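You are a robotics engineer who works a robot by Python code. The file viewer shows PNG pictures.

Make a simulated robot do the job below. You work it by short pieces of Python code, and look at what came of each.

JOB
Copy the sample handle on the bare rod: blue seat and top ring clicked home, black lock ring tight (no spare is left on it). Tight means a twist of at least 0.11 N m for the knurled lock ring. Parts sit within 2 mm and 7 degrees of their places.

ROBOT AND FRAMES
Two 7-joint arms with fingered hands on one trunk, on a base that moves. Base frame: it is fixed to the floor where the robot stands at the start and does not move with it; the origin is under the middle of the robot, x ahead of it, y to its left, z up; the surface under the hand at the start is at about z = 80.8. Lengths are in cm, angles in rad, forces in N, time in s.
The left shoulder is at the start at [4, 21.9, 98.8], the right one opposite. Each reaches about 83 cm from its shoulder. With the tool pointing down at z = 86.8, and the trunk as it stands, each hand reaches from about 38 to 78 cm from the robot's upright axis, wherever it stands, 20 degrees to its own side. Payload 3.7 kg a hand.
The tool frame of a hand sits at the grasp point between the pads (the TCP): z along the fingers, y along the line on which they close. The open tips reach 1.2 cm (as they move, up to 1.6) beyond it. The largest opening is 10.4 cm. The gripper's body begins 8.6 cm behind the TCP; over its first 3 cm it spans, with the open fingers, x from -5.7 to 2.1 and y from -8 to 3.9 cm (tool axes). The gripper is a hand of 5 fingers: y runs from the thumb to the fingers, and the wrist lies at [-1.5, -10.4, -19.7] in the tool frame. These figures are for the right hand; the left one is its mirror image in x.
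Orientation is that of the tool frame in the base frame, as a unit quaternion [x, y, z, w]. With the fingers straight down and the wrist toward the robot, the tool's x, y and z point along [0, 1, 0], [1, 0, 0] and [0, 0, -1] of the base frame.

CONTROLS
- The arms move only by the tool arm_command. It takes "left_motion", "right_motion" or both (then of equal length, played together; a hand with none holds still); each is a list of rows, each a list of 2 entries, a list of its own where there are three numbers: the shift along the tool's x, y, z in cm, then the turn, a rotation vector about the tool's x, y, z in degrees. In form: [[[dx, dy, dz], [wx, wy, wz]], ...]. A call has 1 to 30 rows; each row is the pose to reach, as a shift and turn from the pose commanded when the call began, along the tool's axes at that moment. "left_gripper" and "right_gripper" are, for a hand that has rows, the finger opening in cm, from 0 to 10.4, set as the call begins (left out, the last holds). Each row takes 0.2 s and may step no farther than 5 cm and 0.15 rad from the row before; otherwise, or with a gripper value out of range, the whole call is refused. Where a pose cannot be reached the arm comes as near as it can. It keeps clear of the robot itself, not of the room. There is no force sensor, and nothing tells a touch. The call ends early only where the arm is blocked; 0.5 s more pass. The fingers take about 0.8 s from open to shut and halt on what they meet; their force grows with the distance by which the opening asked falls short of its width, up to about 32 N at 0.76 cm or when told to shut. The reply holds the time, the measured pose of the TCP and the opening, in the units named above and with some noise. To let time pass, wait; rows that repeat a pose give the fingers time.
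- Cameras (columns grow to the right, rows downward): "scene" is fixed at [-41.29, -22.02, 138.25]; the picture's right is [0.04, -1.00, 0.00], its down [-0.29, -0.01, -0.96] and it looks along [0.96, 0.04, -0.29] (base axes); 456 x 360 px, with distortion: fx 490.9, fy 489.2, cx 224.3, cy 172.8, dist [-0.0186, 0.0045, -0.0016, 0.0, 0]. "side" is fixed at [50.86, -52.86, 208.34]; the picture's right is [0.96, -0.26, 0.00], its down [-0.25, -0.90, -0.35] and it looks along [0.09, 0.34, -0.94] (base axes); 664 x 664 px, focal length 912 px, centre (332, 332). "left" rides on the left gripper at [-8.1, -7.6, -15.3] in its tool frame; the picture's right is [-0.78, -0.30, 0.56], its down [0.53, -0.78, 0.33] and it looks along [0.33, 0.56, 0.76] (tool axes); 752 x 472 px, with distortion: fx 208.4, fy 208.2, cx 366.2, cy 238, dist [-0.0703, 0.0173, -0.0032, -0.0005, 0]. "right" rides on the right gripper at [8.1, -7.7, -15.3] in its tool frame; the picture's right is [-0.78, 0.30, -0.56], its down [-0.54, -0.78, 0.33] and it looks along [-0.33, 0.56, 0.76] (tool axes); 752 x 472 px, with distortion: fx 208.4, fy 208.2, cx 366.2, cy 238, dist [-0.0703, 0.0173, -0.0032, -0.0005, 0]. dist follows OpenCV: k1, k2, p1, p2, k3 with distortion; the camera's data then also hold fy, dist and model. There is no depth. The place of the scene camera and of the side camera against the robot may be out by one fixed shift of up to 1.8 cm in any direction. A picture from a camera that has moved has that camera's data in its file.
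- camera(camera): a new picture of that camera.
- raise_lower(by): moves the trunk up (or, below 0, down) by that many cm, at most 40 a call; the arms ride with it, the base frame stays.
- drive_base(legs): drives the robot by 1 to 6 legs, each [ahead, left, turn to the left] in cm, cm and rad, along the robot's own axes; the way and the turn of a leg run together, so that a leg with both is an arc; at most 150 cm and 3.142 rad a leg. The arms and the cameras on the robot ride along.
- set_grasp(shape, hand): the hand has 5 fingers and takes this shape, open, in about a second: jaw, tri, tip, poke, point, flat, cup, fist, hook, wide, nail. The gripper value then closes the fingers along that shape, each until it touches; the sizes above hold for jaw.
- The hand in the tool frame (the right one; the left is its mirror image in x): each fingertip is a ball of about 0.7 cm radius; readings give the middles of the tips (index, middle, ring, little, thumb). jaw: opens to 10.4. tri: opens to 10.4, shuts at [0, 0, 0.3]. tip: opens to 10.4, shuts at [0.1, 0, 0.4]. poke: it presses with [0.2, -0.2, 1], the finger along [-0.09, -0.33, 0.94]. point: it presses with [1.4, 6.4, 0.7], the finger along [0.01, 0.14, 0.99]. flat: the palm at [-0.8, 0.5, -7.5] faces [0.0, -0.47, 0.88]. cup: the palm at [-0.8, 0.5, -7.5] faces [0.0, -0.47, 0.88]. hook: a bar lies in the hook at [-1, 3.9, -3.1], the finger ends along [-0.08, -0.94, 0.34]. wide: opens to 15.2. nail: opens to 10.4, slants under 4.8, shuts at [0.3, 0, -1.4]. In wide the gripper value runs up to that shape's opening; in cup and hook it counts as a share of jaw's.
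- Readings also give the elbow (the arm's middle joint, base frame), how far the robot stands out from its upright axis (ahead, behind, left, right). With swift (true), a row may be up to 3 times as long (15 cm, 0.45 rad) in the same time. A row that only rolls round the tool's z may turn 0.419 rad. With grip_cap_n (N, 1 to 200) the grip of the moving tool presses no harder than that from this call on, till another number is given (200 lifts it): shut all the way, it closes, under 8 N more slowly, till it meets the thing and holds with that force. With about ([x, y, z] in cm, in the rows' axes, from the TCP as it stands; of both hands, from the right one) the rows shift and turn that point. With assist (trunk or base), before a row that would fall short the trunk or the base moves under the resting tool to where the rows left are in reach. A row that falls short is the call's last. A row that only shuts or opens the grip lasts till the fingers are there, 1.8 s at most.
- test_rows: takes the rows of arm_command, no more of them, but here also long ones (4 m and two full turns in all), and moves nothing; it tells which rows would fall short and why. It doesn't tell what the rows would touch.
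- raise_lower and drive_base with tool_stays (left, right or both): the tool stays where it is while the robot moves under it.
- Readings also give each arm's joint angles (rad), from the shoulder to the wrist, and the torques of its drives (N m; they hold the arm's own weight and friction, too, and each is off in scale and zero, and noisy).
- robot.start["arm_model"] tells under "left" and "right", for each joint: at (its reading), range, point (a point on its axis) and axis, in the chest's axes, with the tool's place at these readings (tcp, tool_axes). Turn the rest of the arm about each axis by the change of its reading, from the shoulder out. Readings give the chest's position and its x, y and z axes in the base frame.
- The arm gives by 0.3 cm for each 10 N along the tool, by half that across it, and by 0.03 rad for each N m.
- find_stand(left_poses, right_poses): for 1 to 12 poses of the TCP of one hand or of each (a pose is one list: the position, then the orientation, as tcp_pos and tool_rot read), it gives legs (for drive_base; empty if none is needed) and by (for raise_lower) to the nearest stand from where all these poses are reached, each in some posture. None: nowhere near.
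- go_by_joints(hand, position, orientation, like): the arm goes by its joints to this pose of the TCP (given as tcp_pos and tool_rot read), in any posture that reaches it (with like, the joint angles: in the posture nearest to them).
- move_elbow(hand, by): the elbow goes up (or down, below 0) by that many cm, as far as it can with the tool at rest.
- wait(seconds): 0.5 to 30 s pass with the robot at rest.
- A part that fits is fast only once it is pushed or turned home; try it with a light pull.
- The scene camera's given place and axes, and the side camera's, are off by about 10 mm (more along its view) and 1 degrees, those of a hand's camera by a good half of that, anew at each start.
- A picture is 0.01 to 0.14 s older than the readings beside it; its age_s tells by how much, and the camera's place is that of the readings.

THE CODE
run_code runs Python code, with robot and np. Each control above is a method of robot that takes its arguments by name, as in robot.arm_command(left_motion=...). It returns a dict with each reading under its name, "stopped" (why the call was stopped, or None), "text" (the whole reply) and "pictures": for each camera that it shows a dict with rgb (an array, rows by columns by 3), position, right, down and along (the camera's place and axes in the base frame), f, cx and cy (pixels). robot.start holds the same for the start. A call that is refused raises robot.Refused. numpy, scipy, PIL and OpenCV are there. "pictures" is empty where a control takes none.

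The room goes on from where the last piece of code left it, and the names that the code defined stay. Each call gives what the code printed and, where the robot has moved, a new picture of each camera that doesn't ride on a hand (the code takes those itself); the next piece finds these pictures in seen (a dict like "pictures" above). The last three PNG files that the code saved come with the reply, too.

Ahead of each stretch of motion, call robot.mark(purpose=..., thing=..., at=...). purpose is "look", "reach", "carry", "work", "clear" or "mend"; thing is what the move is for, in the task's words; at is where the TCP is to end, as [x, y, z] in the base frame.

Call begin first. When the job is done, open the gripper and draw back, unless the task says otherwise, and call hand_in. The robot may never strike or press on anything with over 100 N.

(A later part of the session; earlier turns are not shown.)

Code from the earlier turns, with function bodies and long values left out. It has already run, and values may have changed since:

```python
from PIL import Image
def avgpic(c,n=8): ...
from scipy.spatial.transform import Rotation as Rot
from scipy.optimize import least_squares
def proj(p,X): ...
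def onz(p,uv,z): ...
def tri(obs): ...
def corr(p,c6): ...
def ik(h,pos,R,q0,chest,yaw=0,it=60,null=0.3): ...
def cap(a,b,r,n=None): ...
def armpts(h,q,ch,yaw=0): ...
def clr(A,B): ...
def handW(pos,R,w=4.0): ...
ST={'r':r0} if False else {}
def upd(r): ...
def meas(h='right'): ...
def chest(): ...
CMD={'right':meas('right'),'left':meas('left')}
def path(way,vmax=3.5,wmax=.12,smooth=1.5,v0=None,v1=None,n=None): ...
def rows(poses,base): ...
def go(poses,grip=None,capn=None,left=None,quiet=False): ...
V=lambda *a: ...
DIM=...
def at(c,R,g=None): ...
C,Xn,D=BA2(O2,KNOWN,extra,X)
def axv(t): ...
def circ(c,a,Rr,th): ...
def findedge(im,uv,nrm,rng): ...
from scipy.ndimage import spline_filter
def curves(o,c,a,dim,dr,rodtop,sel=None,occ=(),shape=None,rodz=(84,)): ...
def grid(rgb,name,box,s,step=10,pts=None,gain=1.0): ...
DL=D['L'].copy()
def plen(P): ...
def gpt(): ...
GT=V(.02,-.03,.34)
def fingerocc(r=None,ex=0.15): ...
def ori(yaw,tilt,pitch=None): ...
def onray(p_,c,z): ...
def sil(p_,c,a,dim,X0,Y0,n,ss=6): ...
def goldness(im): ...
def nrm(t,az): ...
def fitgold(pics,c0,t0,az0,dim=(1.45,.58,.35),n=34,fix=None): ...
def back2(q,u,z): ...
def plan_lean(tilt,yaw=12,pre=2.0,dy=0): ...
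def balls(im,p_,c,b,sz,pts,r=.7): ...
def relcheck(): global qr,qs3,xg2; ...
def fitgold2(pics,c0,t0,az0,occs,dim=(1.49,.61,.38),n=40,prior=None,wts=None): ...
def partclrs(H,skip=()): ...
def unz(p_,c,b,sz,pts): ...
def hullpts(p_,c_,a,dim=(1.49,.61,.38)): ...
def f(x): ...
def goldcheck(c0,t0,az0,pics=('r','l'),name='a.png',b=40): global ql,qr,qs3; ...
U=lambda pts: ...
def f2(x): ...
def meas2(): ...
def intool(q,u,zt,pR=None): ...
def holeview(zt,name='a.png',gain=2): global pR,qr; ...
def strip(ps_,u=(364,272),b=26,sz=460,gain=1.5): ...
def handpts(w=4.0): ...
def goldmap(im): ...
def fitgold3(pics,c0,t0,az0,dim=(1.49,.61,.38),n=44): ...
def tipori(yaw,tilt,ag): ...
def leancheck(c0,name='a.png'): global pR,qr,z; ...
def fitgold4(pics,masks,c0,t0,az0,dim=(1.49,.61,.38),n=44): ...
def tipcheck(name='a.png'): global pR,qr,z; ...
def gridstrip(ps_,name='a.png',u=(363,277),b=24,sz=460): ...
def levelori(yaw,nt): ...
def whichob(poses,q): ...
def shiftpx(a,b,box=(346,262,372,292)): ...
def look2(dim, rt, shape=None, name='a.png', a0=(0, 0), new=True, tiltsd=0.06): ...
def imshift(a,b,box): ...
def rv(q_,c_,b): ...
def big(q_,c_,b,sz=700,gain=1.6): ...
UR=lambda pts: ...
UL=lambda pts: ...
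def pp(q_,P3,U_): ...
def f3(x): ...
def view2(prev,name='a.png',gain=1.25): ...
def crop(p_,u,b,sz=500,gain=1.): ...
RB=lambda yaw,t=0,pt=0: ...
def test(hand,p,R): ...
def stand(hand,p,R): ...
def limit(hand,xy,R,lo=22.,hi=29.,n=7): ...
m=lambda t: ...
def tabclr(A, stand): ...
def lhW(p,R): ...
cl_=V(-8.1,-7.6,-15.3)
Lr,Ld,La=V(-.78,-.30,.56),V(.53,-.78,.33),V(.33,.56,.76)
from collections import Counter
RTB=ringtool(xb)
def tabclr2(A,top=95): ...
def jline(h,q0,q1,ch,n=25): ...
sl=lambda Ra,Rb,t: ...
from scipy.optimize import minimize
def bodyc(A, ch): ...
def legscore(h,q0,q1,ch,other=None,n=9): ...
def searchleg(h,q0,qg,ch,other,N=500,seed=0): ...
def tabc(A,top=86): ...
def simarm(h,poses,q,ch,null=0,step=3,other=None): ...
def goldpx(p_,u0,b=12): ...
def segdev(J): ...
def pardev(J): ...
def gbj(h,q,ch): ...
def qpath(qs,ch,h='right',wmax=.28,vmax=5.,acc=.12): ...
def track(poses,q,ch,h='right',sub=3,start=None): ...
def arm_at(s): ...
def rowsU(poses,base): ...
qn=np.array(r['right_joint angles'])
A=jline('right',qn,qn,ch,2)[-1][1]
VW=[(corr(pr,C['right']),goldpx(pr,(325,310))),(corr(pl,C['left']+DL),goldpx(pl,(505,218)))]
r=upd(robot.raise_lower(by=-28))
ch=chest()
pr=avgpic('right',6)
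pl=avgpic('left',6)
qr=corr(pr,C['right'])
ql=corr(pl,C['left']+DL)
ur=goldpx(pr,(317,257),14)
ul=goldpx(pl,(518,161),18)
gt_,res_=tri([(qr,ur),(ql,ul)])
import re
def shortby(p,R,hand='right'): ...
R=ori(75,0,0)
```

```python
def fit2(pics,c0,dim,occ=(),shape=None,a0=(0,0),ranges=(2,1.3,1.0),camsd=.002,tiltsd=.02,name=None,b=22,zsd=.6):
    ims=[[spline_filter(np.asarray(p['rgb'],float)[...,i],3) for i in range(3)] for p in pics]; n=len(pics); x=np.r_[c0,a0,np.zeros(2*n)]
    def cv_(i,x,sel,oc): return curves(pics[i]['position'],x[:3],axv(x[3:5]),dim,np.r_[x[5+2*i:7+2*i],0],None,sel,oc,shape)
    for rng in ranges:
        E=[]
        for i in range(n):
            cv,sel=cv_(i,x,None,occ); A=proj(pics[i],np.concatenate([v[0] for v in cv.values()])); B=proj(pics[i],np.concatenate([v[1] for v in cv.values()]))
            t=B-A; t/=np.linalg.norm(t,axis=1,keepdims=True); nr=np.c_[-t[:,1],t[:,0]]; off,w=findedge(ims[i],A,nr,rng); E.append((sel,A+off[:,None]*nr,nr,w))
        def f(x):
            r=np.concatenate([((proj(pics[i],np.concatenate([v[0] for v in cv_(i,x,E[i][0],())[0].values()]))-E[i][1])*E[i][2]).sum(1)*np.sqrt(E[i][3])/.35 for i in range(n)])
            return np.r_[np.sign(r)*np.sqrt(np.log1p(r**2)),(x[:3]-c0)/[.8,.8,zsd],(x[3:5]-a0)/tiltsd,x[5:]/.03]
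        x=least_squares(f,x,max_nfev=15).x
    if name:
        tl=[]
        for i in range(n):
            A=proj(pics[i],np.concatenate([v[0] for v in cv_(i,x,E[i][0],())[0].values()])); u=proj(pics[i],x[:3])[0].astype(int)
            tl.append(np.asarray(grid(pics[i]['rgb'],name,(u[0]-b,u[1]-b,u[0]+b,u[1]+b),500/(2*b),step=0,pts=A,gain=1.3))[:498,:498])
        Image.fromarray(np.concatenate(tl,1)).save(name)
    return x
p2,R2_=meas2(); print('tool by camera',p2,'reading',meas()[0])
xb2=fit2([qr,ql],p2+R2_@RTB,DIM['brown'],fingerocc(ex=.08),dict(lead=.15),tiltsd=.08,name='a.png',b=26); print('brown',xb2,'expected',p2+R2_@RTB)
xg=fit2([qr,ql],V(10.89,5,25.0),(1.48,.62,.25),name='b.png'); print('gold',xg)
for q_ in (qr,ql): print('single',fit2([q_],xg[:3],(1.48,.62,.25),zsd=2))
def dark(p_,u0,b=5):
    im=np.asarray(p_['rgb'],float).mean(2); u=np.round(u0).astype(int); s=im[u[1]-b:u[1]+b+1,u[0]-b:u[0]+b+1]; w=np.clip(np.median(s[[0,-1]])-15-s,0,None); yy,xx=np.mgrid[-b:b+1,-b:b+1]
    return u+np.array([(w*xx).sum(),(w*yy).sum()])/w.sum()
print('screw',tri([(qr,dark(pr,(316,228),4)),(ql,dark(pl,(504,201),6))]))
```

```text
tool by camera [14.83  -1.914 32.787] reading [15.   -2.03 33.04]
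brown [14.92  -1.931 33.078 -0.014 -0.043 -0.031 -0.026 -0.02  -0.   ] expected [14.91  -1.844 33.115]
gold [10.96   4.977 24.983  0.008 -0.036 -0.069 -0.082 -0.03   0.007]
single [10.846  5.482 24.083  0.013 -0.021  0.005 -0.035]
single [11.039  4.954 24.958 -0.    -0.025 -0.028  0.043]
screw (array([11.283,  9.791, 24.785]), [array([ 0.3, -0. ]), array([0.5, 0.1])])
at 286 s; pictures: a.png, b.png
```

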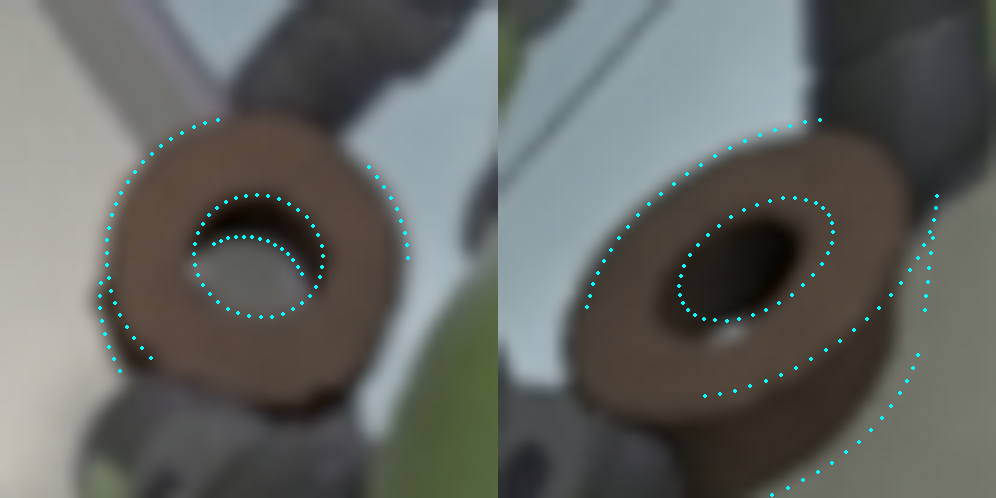

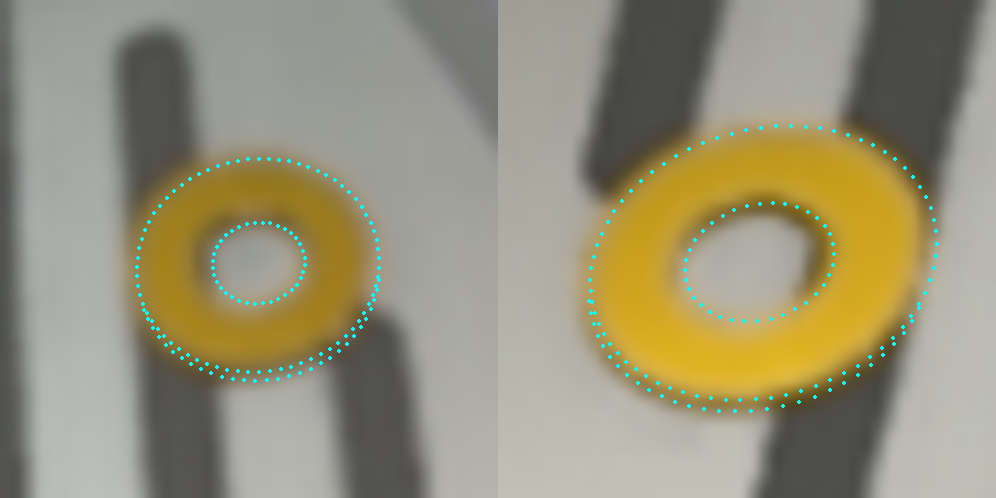

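```python
for h,sg in (('right',-1),('left',1)):
    for xy in ((-4,-3+sg*44),(6,-3+sg*42),(14,-3+sg*34),(-4,-3+sg*50)):
        for yw in (-sg*0+sg*90,sg*60,sg*30):
            R=ori(yw,0,0); p=V(*xy,1.1); q,e,mg,el=ik(h,p,R,[.1,.3,sg*.5,.6,0,-.3,0],V(-7.8,-3,76.6),it=80)
            if e<.3: print(h,xy,yw,'own ik ok mg %.2f'%mg,stand(h,p,R),[ (z,stand(h,V(*xy,z),R)) for z in (3,6,10)])
print(test('right',V(2,-45,1.1),ori(-60,0,0))[:500])
```

```text
right (-4, -47) -90 own ik ok mg 0.33 (None, None) [(3, (None, None)), (6, (None, None)), (10, ([], 0.0))]
right (-4, -47) -60 own ik ok mg 0.37 (None, None) [(3, (None, None)), (6, (None, None)), (10, ([[-7.5, -7.5, 0.0]], 0.0))]
right (-4, -47) -30 own ik ok mg 0.56 (None, None) [(3, (None, None)), (6, (None, None)), (10, ([[-7.5, -7.5, 0.0]], 0.0))]
right (6, -45) -90 own ik ok mg 0.42 (None, None) [(3, (None, None)), (6, (None, None)), (10, ([], 0.0))]
right (6, -45) -60 own ik ok mg 0.28 (None, None) [(3, (None, None)), (6, (None, None)), (10, ([], 0.0))]
right (6, -45) -30 own ik ok mg 0.61 (None, None) [(3, (None, None)), (6, (None, None)), (10, ([[0.0, -7.5, 0.0]], 0.0))]
right (14, -37) -90 own ik ok mg 0.40 (None, None) [(3, (None, None)), (6, (None, None)), (10, ([[0.0, 0.0, 0.262]], 0.0))]
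right (14, -37) -60 own ik ok mg 0.47 (None, None) [(3, (None, None)), (6, (None, None)), (10, ([], 0.0))]
right (14, -37) -30 own ik ok mg 0.37 (None, None) [(3, (None, None)), (6, (None, None)), (10, ([], 0.0))]
right (-4, -53) -90 own ik ok mg 0.38 (None, None) [(3, (None, None)), (6, (None, None)), (10, ([[0.0, -7.5, 0.0]], 0.0))]
right (-4, -53) -60 own ik ok mg 0.55 (None, None) [(3, (None, None)), (6, (None, None)), (10, ([[-7.5, -7.5, 0.0]], 0.0))]
left (-4, 41) 90 own ik ok mg 0.19 (None, None) [(3, (None, None)), (6, (None, None)), (10, ([], 0.0))]
left (-4, 41) 60 own ik ok mg 0.41 (None, None) [(3, (None, None)), (6, (None, None)), (10, ([[-7.5, 7.5, 0.0]], 0.0))]
left (-4, 41) 30 own ik ok mg 0.55 (None, None) [(3, (None, None)), (6, (None, None)), (10, ([[-7.5, 7.5, 0.0]], 0.0))]
left (6, 39) 90 own ik ok mg 0.19 (None, None) [(3, (None, None)), (6, (None, None)), (10, ([], 0.0))]
left (6, 39) 60 own ik ok mg 0.28 (None, None) [(3, (None, None)), (6, (None, None)), (10, ([], 0.0))]
left (6, 39) 30 own ik ok mg 0.70 (None, None) [(3, (None, None)), (6, (None, None)), (10, ([[0.0, 7.5, 0.0]], 0.0))]
left (14, 31) 90 own ik ok mg 0.37 (None, None) [(3, (None, None)), (6, (None, None)), (10, ([[0.0, 0.0, -0.262]], 0.0))]
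left (14, 31) 60 own ik ok mg 0.06 (None, None) [(3, (None, None)), (6, (None, None)), (10, ([], 0.0))]
left (14, 31) 30 own ik ok mg 0.37 (None, None) [(3, (None, None)), (6, (None, None)), (10, ([], 0.0))]
left (-4, 47) 90 own ik ok mg 0.37 (None, None) [(3, (None, None)), (6, (None, None)), (10, ([[0.0, 7.5, 0.0]], 0.0))]
left (-4, 47) 60 own ik ok mg 0.54 (None, None) [(3, (None, None)), (6, (None, None)), (10, ([[-7.5, 7.5, 0.0]], 0.0))]
right hand would fall short: row 1 (row 1: the arm would meet the robot's body; short by 44.3 cm and 1.71 rad; the last pose is in reach with the trunk moved by -5.0 cm; with assist the robot looks for a place from which the rows are in reach)
right fingertips at the last pose, as now bent (base frame): [[2.7, -46.5, 0.5], [0.9, -45.0, 6.3], [-0.7, -45.6, 7.1], [-1.7, -46.1, 7.6], [0.8, -43.1, 0.6]]
at 286 s; pictures: scene, side
```

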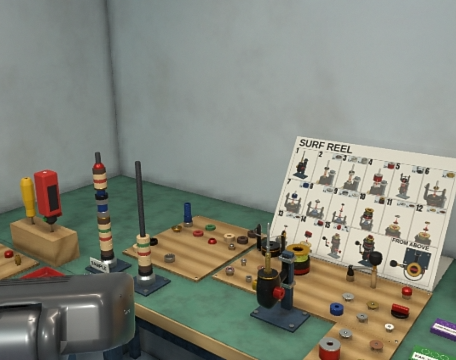

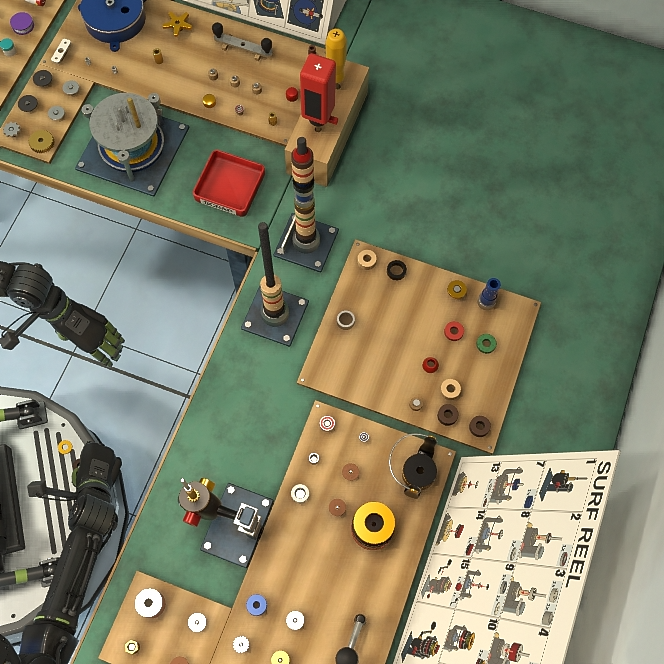

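```python
AXB=V(-7.84,-3.11,0)
def tst(poses,hand='right'):
    t=robot.test_rows(**{hand+'_motion':rowsU(poses,CMD[hand])})['text'].split('\n')[0]; return t
def okp(poses,hand='right'): return 'every row is in reach' in tst(poses,hand)
def wall(az,z,tilt=28,lo=22.,hi=32.,n=8,yaw=None):
    R=ori(90+az if yaw is None else yaw,tilt,0); d=V(np.cos(np.radians(az)),np.sin(np.radians(az)),0)
    pre=[at(AXB+d*32+[0,0,31],R,GT),at(AXB+d*32+[0,0,z],R,GT)]
    if not okp(pre): return tst(pre)[:120]
    for i in range(n):
        mid=(lo+hi)/2
        if okp(pre+[at(AXB+d*mid+[0,0,z],R,GT)]): hi=mid
        else: lo=mid
    return np.round(AXB[:2]+d[:2]*hi,2),round(hi,2)
for az in (-20,-10,0,5,10,15,20,25,30): print(az,wall(az,23.8))
for z in (25.8,25.4,25,24.6,24.2,23.4,22.5): print(z,wall(0,z),wall(15,z))
```

```text
-20 (array([ 17.53, -12.34]), 27.0)
-10 (array([18.75, -7.8 ]), 27.0)
0 (array([19.2 , -3.11]), 27.04)
5 (array([19.06, -0.76]), 27.0)
10 right hand would fall short: row 2 (row 2: the arm is stretched; short by 1.7 cm and 0.0 rad; the last pose is in reach 
15 right hand would fall short: row 2 (row 2: the arm is stretched; short by 3.7 cm and 0.0 rad; the last pose is in reach 
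20 right hand would fall short: row 2 (row 2: the arm would meet the robot's body; short by 6.6 cm and 0.0 rad; no clear po
25 right hand would fall short: row 1, 2 (row 1: the arm is stretched; short by 1.0 cm and 0.07 rad; no clear posture reach
30 right hand would fall short: row 1, 2 (row 1: the arm would meet the robot's body; short by 2.2 cm and 0.14 rad; no clea
25.8 (array([19.  , -3.11]), 26.84) right hand would fall short: row 2 (row 2: the arm would meet the robot's body; short by 1.8 cm and 0.0 rad; the last po
25.4 (array([19.12, -3.11]), 26.96) right hand would fall short: row 2 (row 2: the arm is stretched; short by 2.3 cm and 0.0 rad; the last pose is in reach 
25 (array([19.16, -3.11]), 27.0) right hand would fall short: row 2 (row 2: the arm is stretched; short by 2.7 cm and 0.0 rad; the last pose is in reach 
24.6 (array([19.16, -3.11]), 27.0) right hand would fall short: row 2 (row 2: the arm is stretched; short by 3.1 cm and 0.0 rad; the last pose is in reach 
24.2 (array([19.16, -3.11]), 27.0) right hand would fall short: row 2 (row 2: the arm is stretched; short by 3.5 cm and 0.0 rad; the last pose is in reach 
23.4 (array([19.2 , -3.11]), 27.04) right hand would fall short: row 2 (row 2: the arm is stretched; short by 4.3 cm and 0.0 rad; the last pose is in reach 
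22.5 (array([19.2 , -3.11]), 27.04) right hand would fall short: row 2 (row 2: the arm is stretched; short by 5.2 cm and 0.0 rad; no clear posture reaches t
at 286 s; pictures: scene, side
```

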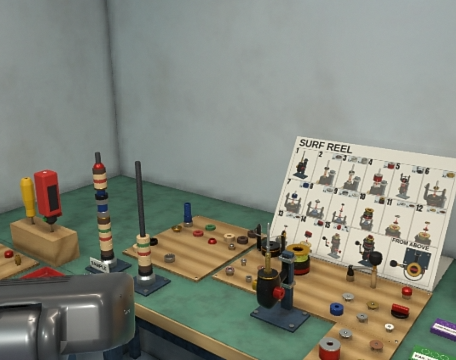

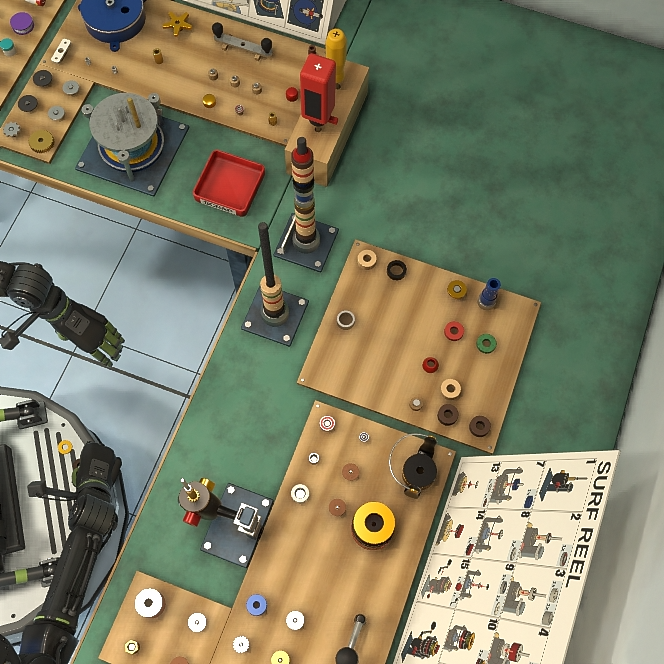

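```python
GOLD=V(10.93,4.98,25.0); dv=lambda az:V(np.cos(np.radians(az)),np.sin(np.radians(az)),0)
for yw in (105,113,125,135):
    for tl in (-12,-22,-32):
        R=ori(yw,tl,0); d=dv(yw-90); s0=GOLD-d*2.6; s0[2]=26.4; s1=s0+d*5.5
        w=[at(s0+[0,0,3],R,GT),at(s0,R,GT),at(s1,R,GT)]
        q,e,mg,el=ik('right',*w[1],np.array(ST['r']['right_joint angles']),chest(),null=0)
        print(yw,tl,tst(w)[:150],np.round(q,2),np.round(el))
```

```text
105 -12 every row is in reach [ 0.33  0.35 -1.6   1.63  0.4  -0.62 -0.44] [  6. -34.  56.]
105 -22 every row is in reach [ 0.21  0.38 -1.54  1.66  0.09 -0.56 -0.39] [  2. -35.  56.]
105 -32 every row is in reach [ 0.05  0.39 -1.45  1.64 -0.23 -0.47 -0.36] [ -2. -35.  55.]
113 -12 every row is in reach [ 0.42  0.35 -1.66  1.61  0.6  -0.6  -0.64] [  8. -34.  57.]
113 -22 every row is in reach [ 0.3   0.39 -1.62  1.65  0.29 -0.52 -0.58] [  5. -35.  56.]
113 -32 every row is in reach [ 0.16  0.42 -1.53  1.64 -0.01 -0.42 -0.54] [  1. -36.  56.]
125 -12 every row is in reach [ 0.53  0.33 -1.74  1.57  0.9  -0.6  -0.96] [ 11. -33.  58.]
125 -22 every row is in reach [ 0.45  0.39 -1.73  1.62  0.64 -0.48 -0.9 ] [  9. -35.  58.]
125 -32 every row is in reach [ 0.35  0.44 -1.68  1.63  0.37 -0.35 -0.86] [  6. -37.  57.]
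135 -12 every row is in reach [ 0.58  0.3  -1.76  1.52  1.12 -0.66 -1.24] [ 13. -32.  59.]
135 -22 every row is in reach [ 0.55  0.37 -1.8   1.58  0.96 -0.48 -1.23] [ 12. -35.  59.]
135 -32 every row is in reach [ 0.51  0.42 -1.83  1.6   0.76 -0.3  -1.19] [ 10. -36.  59.]
at 286 s; pictures: scene, side
```

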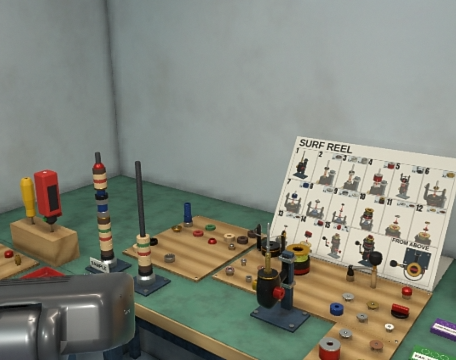

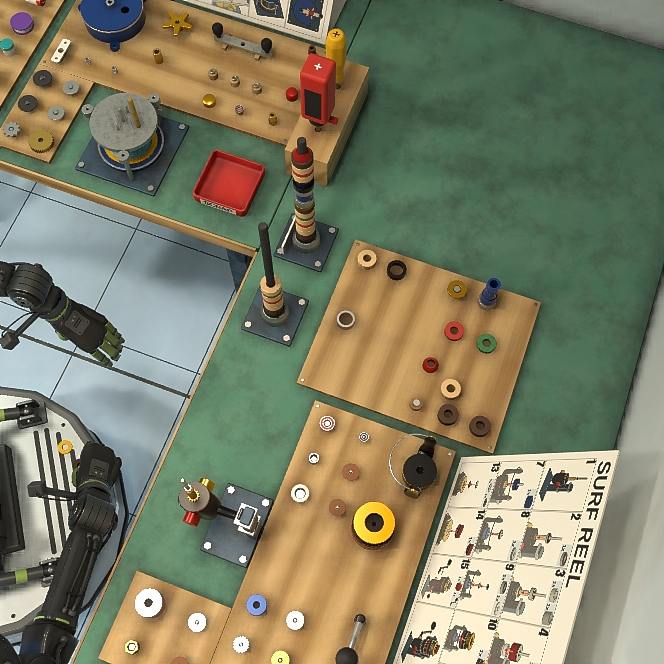

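```python
chL=V(-7.8,-3.0,78.0); Rp=ori(110,-30,0); Rt_=ori(110,28,0); EP=AXB+dv(22)*26+[0,0,25]
RHp=[handW(*at(GOLD+dv(20)*s+[0,0,1.5],Rp,GT),2.6) for s in(-2.6,3)]; RHt=[handW(*at(EP+dv(20)*s+[0,0,dz],Rt_,GT),2.6) for s,dz in((1.5,-.6),(4,3))]
qR_=ik('right',*at(EP+dv(20)*1.5,Rt_,GT),[.6,.2,-1.5,1.2,1.5,-1,-.8],chL,null=0)[0]; print(np.round(qR_,2))
RHall=np.concatenate(RHp+RHt+[armpts('right',qR_,chL)])
qlc=np.array(ST['r']['left_joint angles']); cnt=Counter(); res=[]; rng=np.random.default_rng(3)
for i in range(200000):
    az=np.radians(rng.uniform(62,118)); elv=np.radians(rng.uniform(15,38)); d=rng.uniform(14,21)
    cam=EP+d*V(np.cos(az)*np.cos(elv),np.sin(az)*np.cos(elv),np.sin(elv))
    R=Rot.from_rotvec(rng.normal(0,.6,3)).as_matrix()@CMD['left'][1]
    v=R.T@(EP-cam)/d; v2=R.T@(GOLD-dv(20)*2-cam); v2/=np.linalg.norm(v2)
    if min(v@La,v2@La)<.7 or max(abs(v@Ld)/(v@La),abs(v2@Ld)/(v2@La))>.85: continue
    p=cam-R@cl_; Hh=lhW(p,R); rr_=np.linalg.norm(Hh[:,:2]-AXB[:2],axis=1)
    if (np.hypot(np.maximum(rr_-26.3,0),np.maximum(Hh[:,2]-25.3,0))-Hh[:,3]).min()<2.5: cnt['base']+=1; continue
    if clr(Hh[::2],RHall[::3])<4: cnt['right']+=1; continue
    if min(clr(cap(cam+(t_-cam)*.25,t_,1.8),Hh[:-3]) for t_ in(EP,GOLD))<0: cnt['los']+=1; continue
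    q,e,mg,el=ik('left',p,R,qlc,chL,it=25,null=0)
    if e<.1 and mg>.25 and tabc(armpts('left',q,chL),82)>4: res.append((np.linalg.norm(q-qlc),np.degrees(az),np.degrees(elv),d,p,R,q,mg,el,0,v@La))
    else: cnt['ik']+=1
    if len(res)>60: break
print(len(res),cnt)
res.sort(key=lambda t:t[0]+t[2]*.03+t[3]*.05)
for r_ in res[:12]: print('dq %.2f az %.0f el %.0f d %.0f'%r_[:4],'p',np.round(r_[4]),'z',np.round(r_[5][:,2],2),'y',np.round(r_[5][:,1],2),'q',np.round(r_[6],2),'mg %.2f'%r_[7],np.round(r_[8]),'%.2f'%r_[10])
```

```text
[ 0.72 -0.05 -1.46  0.89  1.64 -1.19 -1.04]
61 Counter({'base': 2402, 'right': 566, 'ik': 13})
dq 0.76 az 114 el 38 d 19 p [15. 20. 19.] z [-0.35 -0.06 -0.94] y [ 0.65 -0.73 -0.2 ] q [-0.25  0.63 -0.37  1.59  1.07 -0.92 -0.66] mg 0.91 [-8. 37. 52.] 0.83
dq 0.93 az 112 el 33 d 20 p [12. 20. 17.] z [-0.48 -0.17 -0.86] y [ 0.68 -0.69 -0.25] q [-0.24  0.61 -0.35  1.46  1.21 -0.98 -0.69] mg 0.91 [-8. 36. 52.] 0.79
dq 0.97 az 85 el 37 d 19 p [14. 20. 18.] z [-0.69 -0.29 -0.66] y [ 0.7  -0.51 -0.5 ] q [-0.1   0.52 -0.27  1.3   1.15 -1.26 -0.37] mg 0.74 [-5. 34. 50.] 0.78
dq 0.94 az 108 el 37 d 20 p [14. 20. 18.] z [-0.48 -0.06 -0.88] y [ 0.55 -0.8  -0.24] q [-0.16  0.63 -0.42  1.49  1.19 -1.08 -0.76] mg 0.93 [-6. 37. 52.] 0.83
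dq 0.95 az 92 el 38 d 20 p [14. 21. 19.] z [-0.63 -0.19 -0.75] y [ 0.67 -0.63 -0.4 ] q [-0.11  0.57 -0.32  1.37  1.18 -1.21 -0.52] mg 0.80 [-5. 36. 51.] 0.79
dq 1.00 az 102 el 35 d 21 p [12. 21. 18.] z [-0.6  -0.19 -0.77] y [ 0.64 -0.7  -0.33] q [-0.16  0.61 -0.34  1.39  1.26 -1.16 -0.65] mg 0.85 [-6. 37. 52.] 0.80
dq 1.04 az 102 el 35 d 20 p [14. 20. 18.] z [-0.54 -0.26 -0.8 ] y [ 0.7  -0.66 -0.26] q [-0.18  0.59 -0.32  1.38  1.3  -1.08 -0.68] mg 0.93 [-7. 36. 51.] 0.82
dq 1.01 az 106 el 37 d 21 p [16. 19. 19.] z [-0.39 -0.18 -0.9 ] y [ 0.66 -0.74 -0.13] q [-0.2   0.64 -0.35  1.5   1.3  -0.97 -0.79] mg 0.95 [-7. 37. 52.] 0.86
dq 1.45 az 105 el 26 d 19 p [15. 18. 16.] z [-0.44 -0.21 -0.87] y [ 0.55 -0.83 -0.07] q [-0.07  0.56 -0.44  1.22  1.45 -1.04 -1.1 ] mg 0.96 [-4. 35. 51.] 0.82
dq 1.29 az 73 el 29 d 21 p [17. 19. 17.] z [-0.68 -0.49 -0.55] y [ 0.74 -0.45 -0.51] q [ 0.02  0.45 -0.23  1.04  1.28 -1.29 -0.4 ] mg 0.72 [-2. 32. 49.] 0.79
dq 1.19 az 99 el 33 d 20 p [14. 18. 18.] z [-0.58 -0.35 -0.74] y [ 0.72 -0.65 -0.25] q [-0.14  0.55 -0.31  1.28  1.4  -1.13 -0.72] mg 0.88 [-6. 35. 51.] 0.85
dq 1.34 az 69 el 29 d 19 p [14. 21. 18.] z [-0.85 -0.27 -0.46] y [ 0.53 -0.53 -0.66] q [ 0.12  0.45 -0.34  0.98  1.12 -1.46 -0.37] mg 0.54 [ 1. 32. 50.] 0.74
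at 286 s; pictures: none, as the robot has not moved
```

```python
def leftcost(x,ret=False):
    cam=EP+x[2]*V(np.cos(x[0])*np.cos(x[1]),np.sin(x[0])*np.cos(x[1]),np.sin(x[1])); R=Rot.from_rotvec(x[3:]).as_matrix()@res[6][5]
    v=R.T@(EP-dv(20)*2-cam); v/=np.linalg.norm(v); p=cam-R@cl_; Hh=lhW(p,R); rr_=np.linalg.norm(Hh[:,:2]-AXB[:2],axis=1)
    cb=(np.hypot(np.maximum(rr_-26.3,0),np.maximum(Hh[:,2]-25.3,0))-Hh[:,3]).min(); cr=clr(Hh[::2],RHall[::3]); los=min(clr(cap(cam+(t_-cam)*.25,t_,2.2),Hh[:-3]) for t_ in(EP+dv(20)*2,GOLD))
    q,e,mg,el=ik('left',p,R,res[6][6],chL,it=8,null=0)
    if ret: return p,R,cam,cb,cr,los,q,e,mg,v@La
    return ((np.degrees(x[0])-92)/8)**2+((np.degrees(x[1])-28)/4)**2+((x[2]-18.5)/2)**2+4*max(0,3-cb)**2+2*max(0,4.5-cr)**2+4*max(0,.3-los)**2+8*(1-v@La)+e+.3*np.sum((q-qlc)**2)
s=minimize(leftcost,[np.radians(100),np.radians(33),20,0,0,0],method='Nelder-Mead',options=dict(maxfev=700,initial_simplex=np.r_[[[np.radians(100),np.radians(33),20,0,0,0]],np.array([np.radians(100),np.radians(33),20,0,0,0])+np.diag([-.1,-.08,-1,.1,.1,.1])]))
pL2,RL2,*rest=leftcost(s.x,True); print(np.degrees(s.x[:2]),s.x[2],pL2,rest)
r=upd(robot.raise_lower(by=-7,tool_stays='both')); print(r['stopped'],r['clock'],r['chest position'],r['right_tcp_pos'],r['left_tcp_pos'],r['right_elbow'],r['left_elbow'],r['stands out'])
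CMD['right']=meas('right'); CMD['left']=meas('left'); ch=chest()
s0=GOLD-dv(20)*2.7; s0[2]=27.6
PLft=path([CMD['left'],(V(20,22,27),sl(CMD['left'][1],RL2,.5)),(pL2,RL2)],vmax=3,smooth=2)
PR=path([CMD['right'],at(s0+[1.2,-1,2.2],sl(CMD['right'][1],Rp,.8),GT),at(s0,Rp,GT)],vmax=3,smooth=1.5); n=max(len(PR),len(PLft))
PLft=path([CMD['left'],(V(20,22,27),sl(CMD['left'][1],RL2,.5)),(pL2,RL2)],vmax=3,smooth=2,n=n); PR=path([CMD['right'],at(s0+[1.2,-1,2.2],sl(CMD['right'][1],Rp,.8),GT),at(s0,Rp,GT)],vmax=3,smooth=1.5,n=n)
print(n,robot.test_rows(left_motion=rows(PLft,CMD['left']),right_motion=rows(PR,CMD['right']))['text'])
simarm('right',PR,np.array(r['right_joint angles']),ch,step=4); simarm('left',PLft,np.array(r['left_joint angles']),ch,step=4);
```

```text
[92.17 28.34] 18.724467048122037 [15.624 16.213 16.28 ] [array([15.643, 23.098, 33.889]), np.float64(2.9848777685329657), np.float64(4.471782098885783), np.float64(4.048114806012018), array([ 0.021,  0.463, -0.375,  1.035,  1.47 , -1.214, -0.982]), np.float64(2.5121479338940402e-14), np.float64(0.7932027359546399), np.float64(0.8471121362555122)]
None 287.4 [-7.82, -3.02, 78.06] [15.04, -2.05, 33.06] [20.37, 21.21, 35.5] [7.78, -42.99, 54.16] [-8.83, 40.15, 55.24] [36.3, 47.7, 51.0, 46.9]
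13 every row is in reach
left fingertips at the last pose, as now bent (base frame): [[18.7, 11.3, 15.6], [19.6, 12.1, 14.3], [20.7, 13.1, 13.5], [22.4, 14.8, 13.9], [11.7, 20.7, 16.8]]
right fingertips at the last pose, as now bent (base frame): [[7.7, 5.9, 27.5], [6.4, 3.1, 32.9], [7.5, 3.2, 34.4], [8.2, 3.3, 35.4], [8.9, 2.3, 27.5]]
0 [15. -2. 33.] q [ 0.42  0.66 -1.27  1.97  0.98 -0.76  0.11] e 0.0 el [  7. -43.  54.] clear 14.1
4 [12.  0. 32.] q [ 0.39  0.59 -1.38  2.04  0.62 -0.78 -0.02] e 0.0 el [  7. -41.  53.] clear 15.5
8 [10.  3. 30.] q [ 0.33  0.52 -1.52  2.05  0.24 -0.78 -0.21] e 0.0 el [  5. -39.  51.] clear 17.2
12 [ 8.  4. 28.] q [ 0.28  0.48 -1.63  1.97 -0.03 -0.72 -0.36] e 0.0 el [  4. -38.  50.] clear 18.4
0 [20. 21. 35.] q [-0.3   0.75 -0.17  2.21  0.73 -1.25 -0.25] e 0.0 el [-9. 40. 55.] clear 15.1
4 [20. 22. 28.] q [-0.21  0.71 -0.2   1.82  1.11 -1.16 -0.51] e 0.0 el [-7. 39. 54.] clear 17.0
8 [17. 19. 21.] q [-0.09  0.56 -0.29  1.39  1.33 -1.19 -0.79] e 0.0 el [-5. 35. 51.] clear 18.8
12 [16. 16. 16.] q [ 0.01  0.44 -0.32  1.03  1.42 -1.24 -0.99] e 0.0 el [-2. 32. 49.] clear 19.7
at 287 s; pictures: scene, side
```

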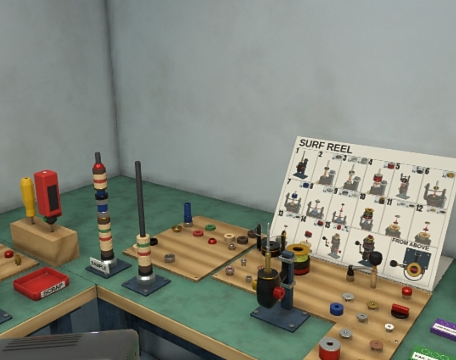

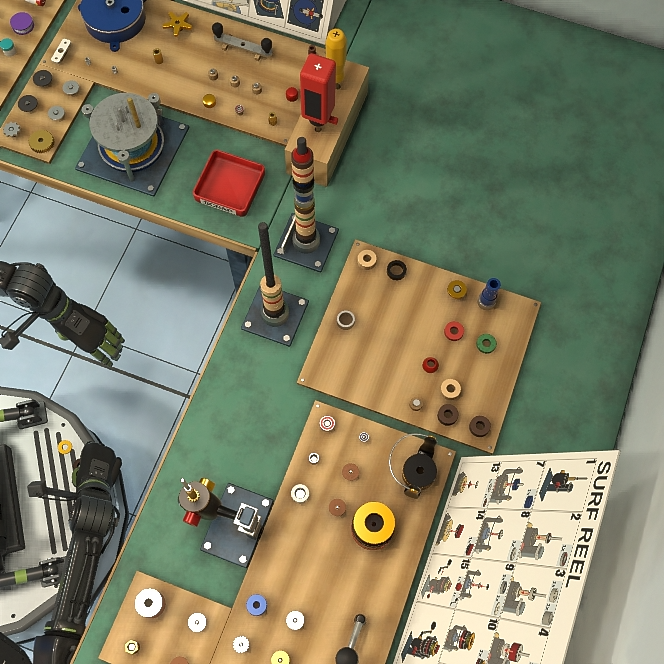

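```python
robot.mark(purpose='mend',thing='gold ring',at=np.round(PR[-1][0],1).tolist())
r=go(PR,left=PLft); print('left',r['left_tcp_pos'],r['left_joint angles'])
def deckpics(c=None,b=(45,70),name='c.png',gain=1.25,n=4,step=10):
    pr=avgpic('right',n); pl=avgpic('left',n); ST['pics']=(pr,pl); c=gpt() if c is None else c; tl=[]; qs_=(corr(pr,C['right']),corr(pl,C['left']+DL))
    for q_,b_ in zip(qs_,b):
        u=proj(q_,c)[0].astype(int); tl.append(np.asarray(grid(q_['rgb'],name,(u[0]-b_,u[1]-b_,u[0]+b_,u[1]+b_),700/(2*b_),step=step,gain=gain))[:698,:698])
    Image.fromarray(np.concatenate(tl,1)).save(name); return qs_
qr,ql=deckpics(GOLD+[-.8,0,1])
Image.fromarray(np.concatenate([np.asarray(qr['rgb']),np.asarray(ql['rgb'])],0).astype(np.uint8)).resize((1128,1416),Image.LANCZOS).save('b.png')
```

```text
t 291.0 stop None tcp [ 8.17  4.07 27.73] err [-0.069  0.037 -0.174] rot [0.36 0.52 0.15] w 2.64 elbow [3.97, -37.67, 50.12] chest z 78.06
   q [0.274, 0.48, -1.621, 1.976, -0.023, -0.71, -0.367] tq [3.69, -1.1, 1.7, 7.03, -0.14, 0.62, 0.02] tips [-0.01, 1.88, 0.39] [0.07, -2.02, 0.24]
left [15.58, 16.15, 16.04] [0.007, 0.44, -0.326, 1.035, 1.428, -1.237, -0.986]
at 291 s; pictures: scene, side, c.png, b.png
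```

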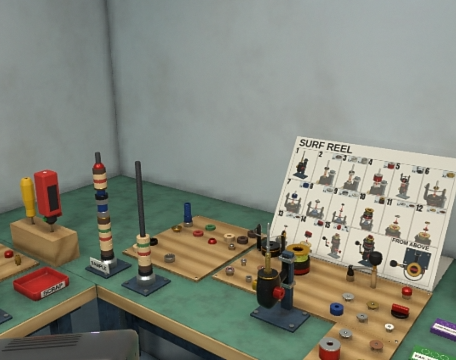

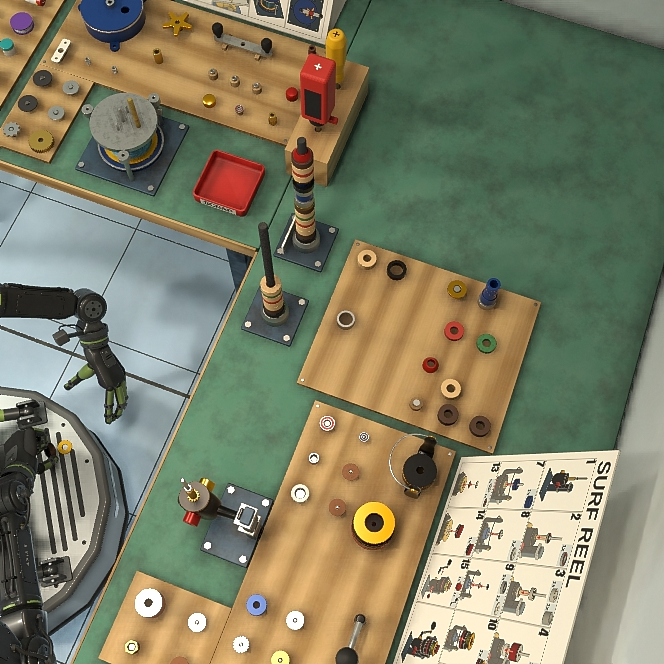

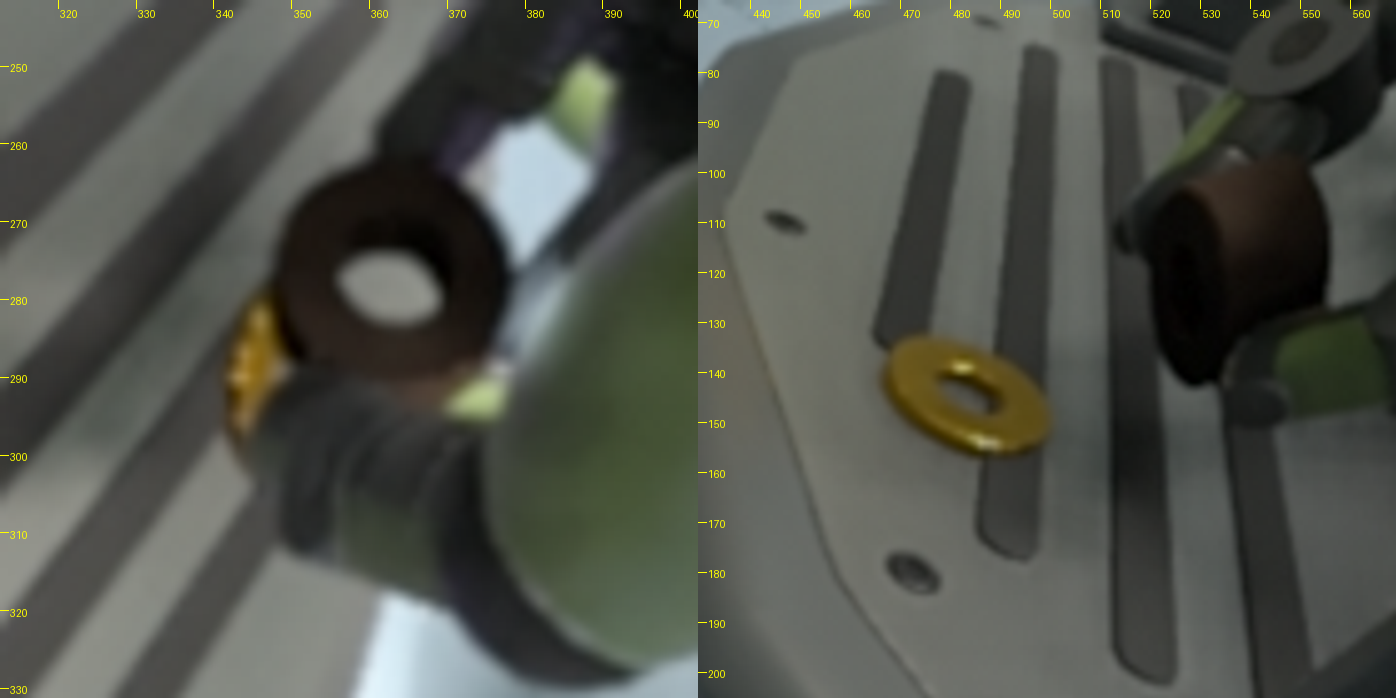

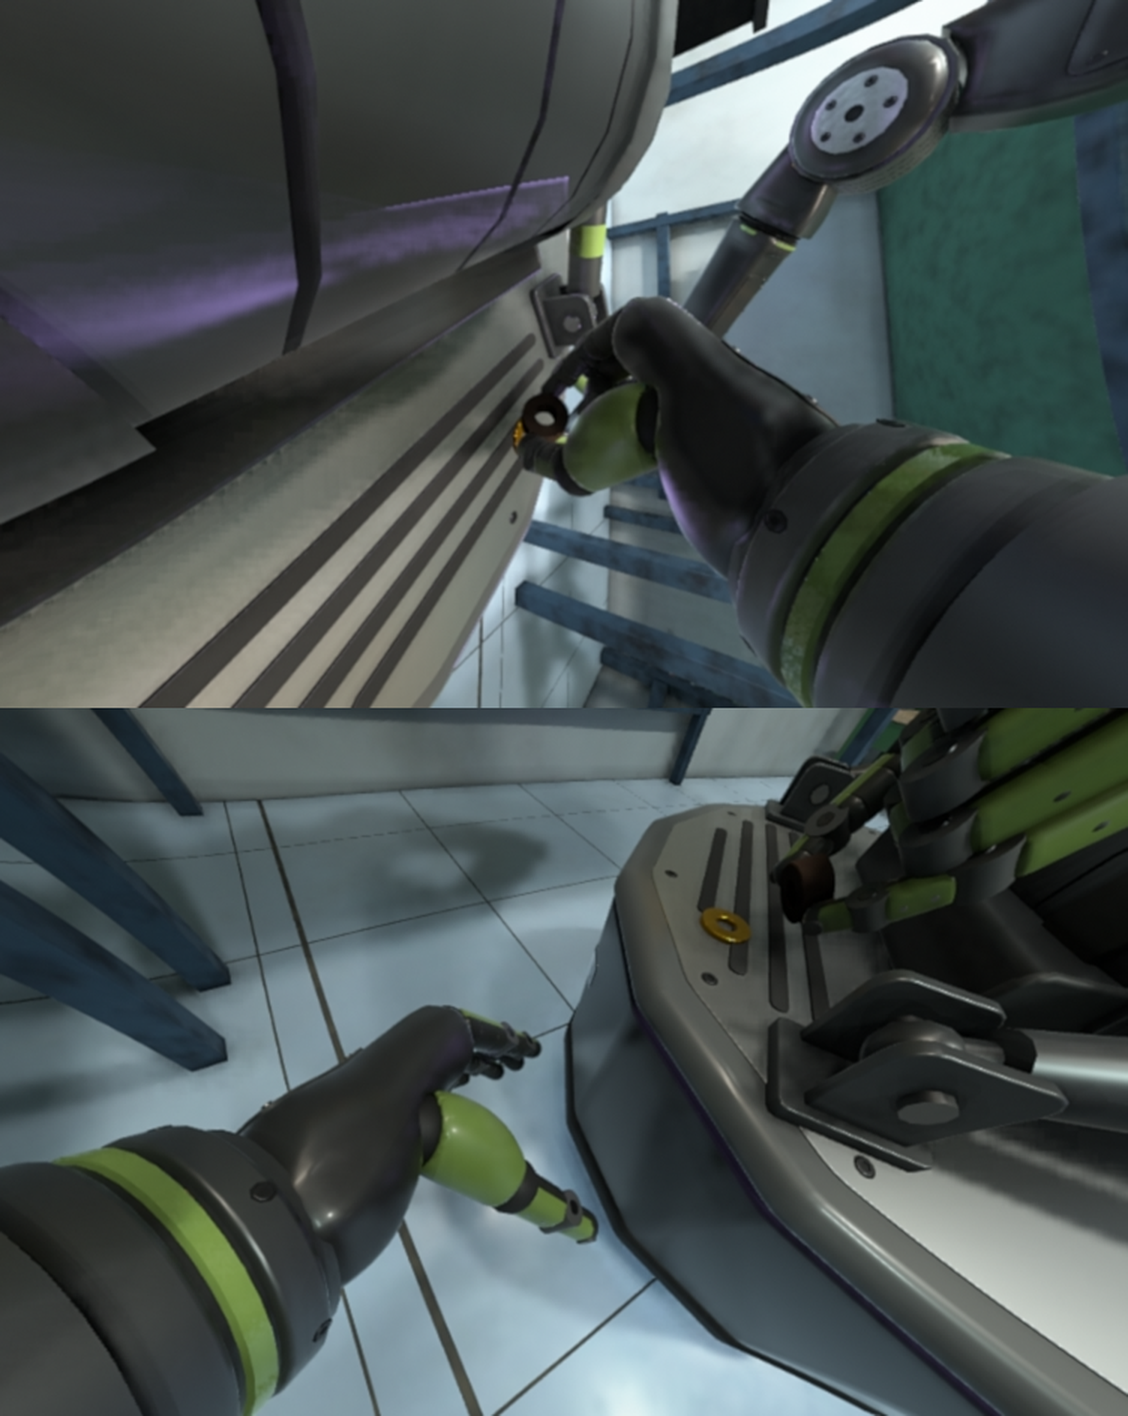

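```python
def ringpts(c,a,dim,n=60):
    th=np.arange(n)*2*np.pi/n; return np.r_[circ(c,a,dim[0],th),circ(c-a*dim[2],a,dim[0],th),circ(c,a,dim[1],th[::2])]
def show(q_,c,b,pts,sz=700,gain=1.6):
    u=proj(q_,c)[0].astype(int); return np.asarray(grid(q_['rgb'],'a.png',(u[0]-b,u[1]-b,u[0]+b,u[1]+b),sz/(2*b),step=10,pts=None if pts is None else proj(q_,pts),gain=gain))[:sz-2,:sz-2]
def side2(ims,name='a.png'): Image.fromarray(np.concatenate(ims,1)).save(name)
qr,ql=deckpics(GOLD+[-.8,0,1],n=10)
ps_=[meas2()[0] for i in range(4)]; print(np.round(ps_,3),meas()[0])
AB=V(np.sin(np.radians(28)),0,-np.cos(np.radians(28)))
p2,R2_=meas2(); cb=p2+R2_@RTB; ab=R2_@AB
GD=(1.48,.62,.4)
pts=np.r_[ringpts(cb,ab,DIM['brown']),ringpts(GOLD,V(0,0,1.),GD)]
side2([show(qr,cb+[1,0,-1],32,pts),show(ql,(cb+GOLD)/2,52,pts)])
```

```text
[[ 7.95   4.178 27.695]
 [ 7.95   4.178 27.695]
 [ 7.95   4.178 27.695]
 [ 7.95   4.178 27.695]] [ 8.17  4.07 27.73]
at 291 s; pictures: c.png, a.png
```

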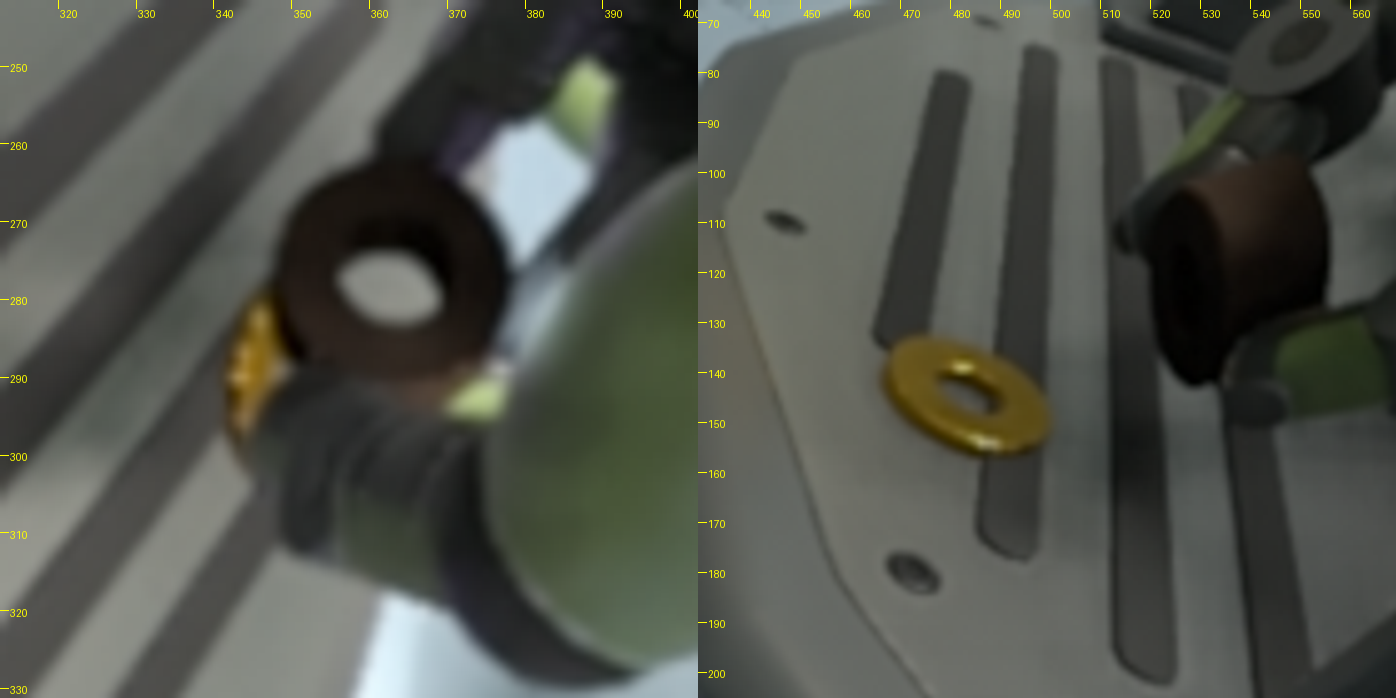

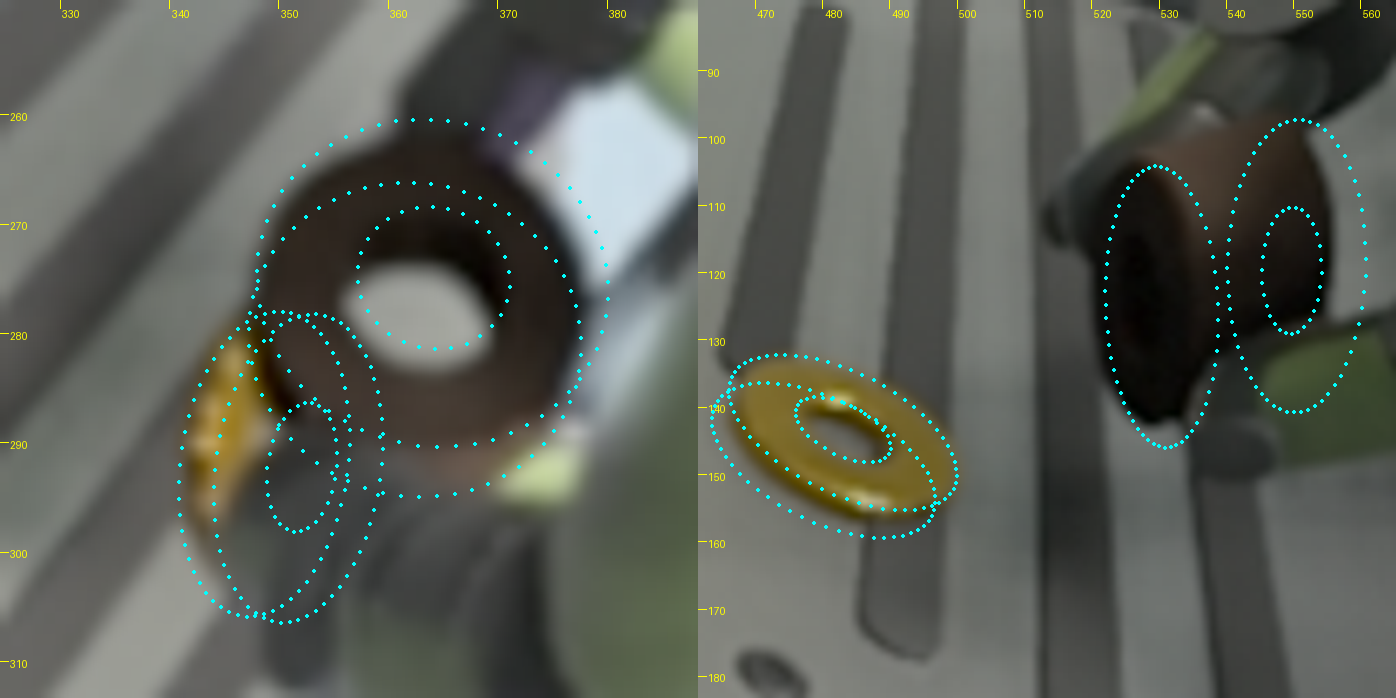

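```python
def zlim(rad,az,R,n=9,lo=23.5,hi=27.5):
    c=AXB+dv(az)*rad; pre=[at(c+[0,0,30],R,GT),at(c+[0,0,27.6],R,GT)]
    if not okp(pre): return -1
    for i in range(n):
        mid=(lo+hi)/2
        if okp(pre+[at(c+[0,0,(mid+27.6)/2],R,GT),at(c+[0,0,mid],R,GT)]): hi=mid
        else: lo=mid
    return round(hi,2)
print('tilt -30',[zlim(r_,20,Rp) for r_ in(18,21,24)])
R=ori(100,10,0); print([(r_,zlim(r_,10,R)) for r_ in(23,25,25.4,25.8,26.1,26.4,26.6,26.8,26.95)])
print(tst([at(AXB+dv(10)*23+[0,0,30],R,GT),at(AXB+dv(10)*23+[0,0,25.9],R,GT)])[:130])
grid(ql['rgb'],'a.png',(370,50,560,400),3.4,step=20,gain=1.6,pts=proj(ql,np.concatenate([[AXB+dv(a_)*r_+[0,0,z_] for a_ in np.arange(-20,70,1.)] for r_,z_ in((25.5,24.55),(25.5,22.5))])));
```

```text
tilt -30 [25.99, 26.0, 26.05]
[(23, 25.98), (25, 25.97), (25.4, 25.98), (25.8, 25.98), (26.1, 25.98), (26.4, 25.97), (26.6, 25.95), (26.8, 25.89), (26.95, 25.76)]
right hand would fall short: row 2 (row 2: the arm would meet the robot's body; short by 0.4 cm and 0.0 rad; no clear posture reac
at 291 s; pictures: scene, side, a.png
```

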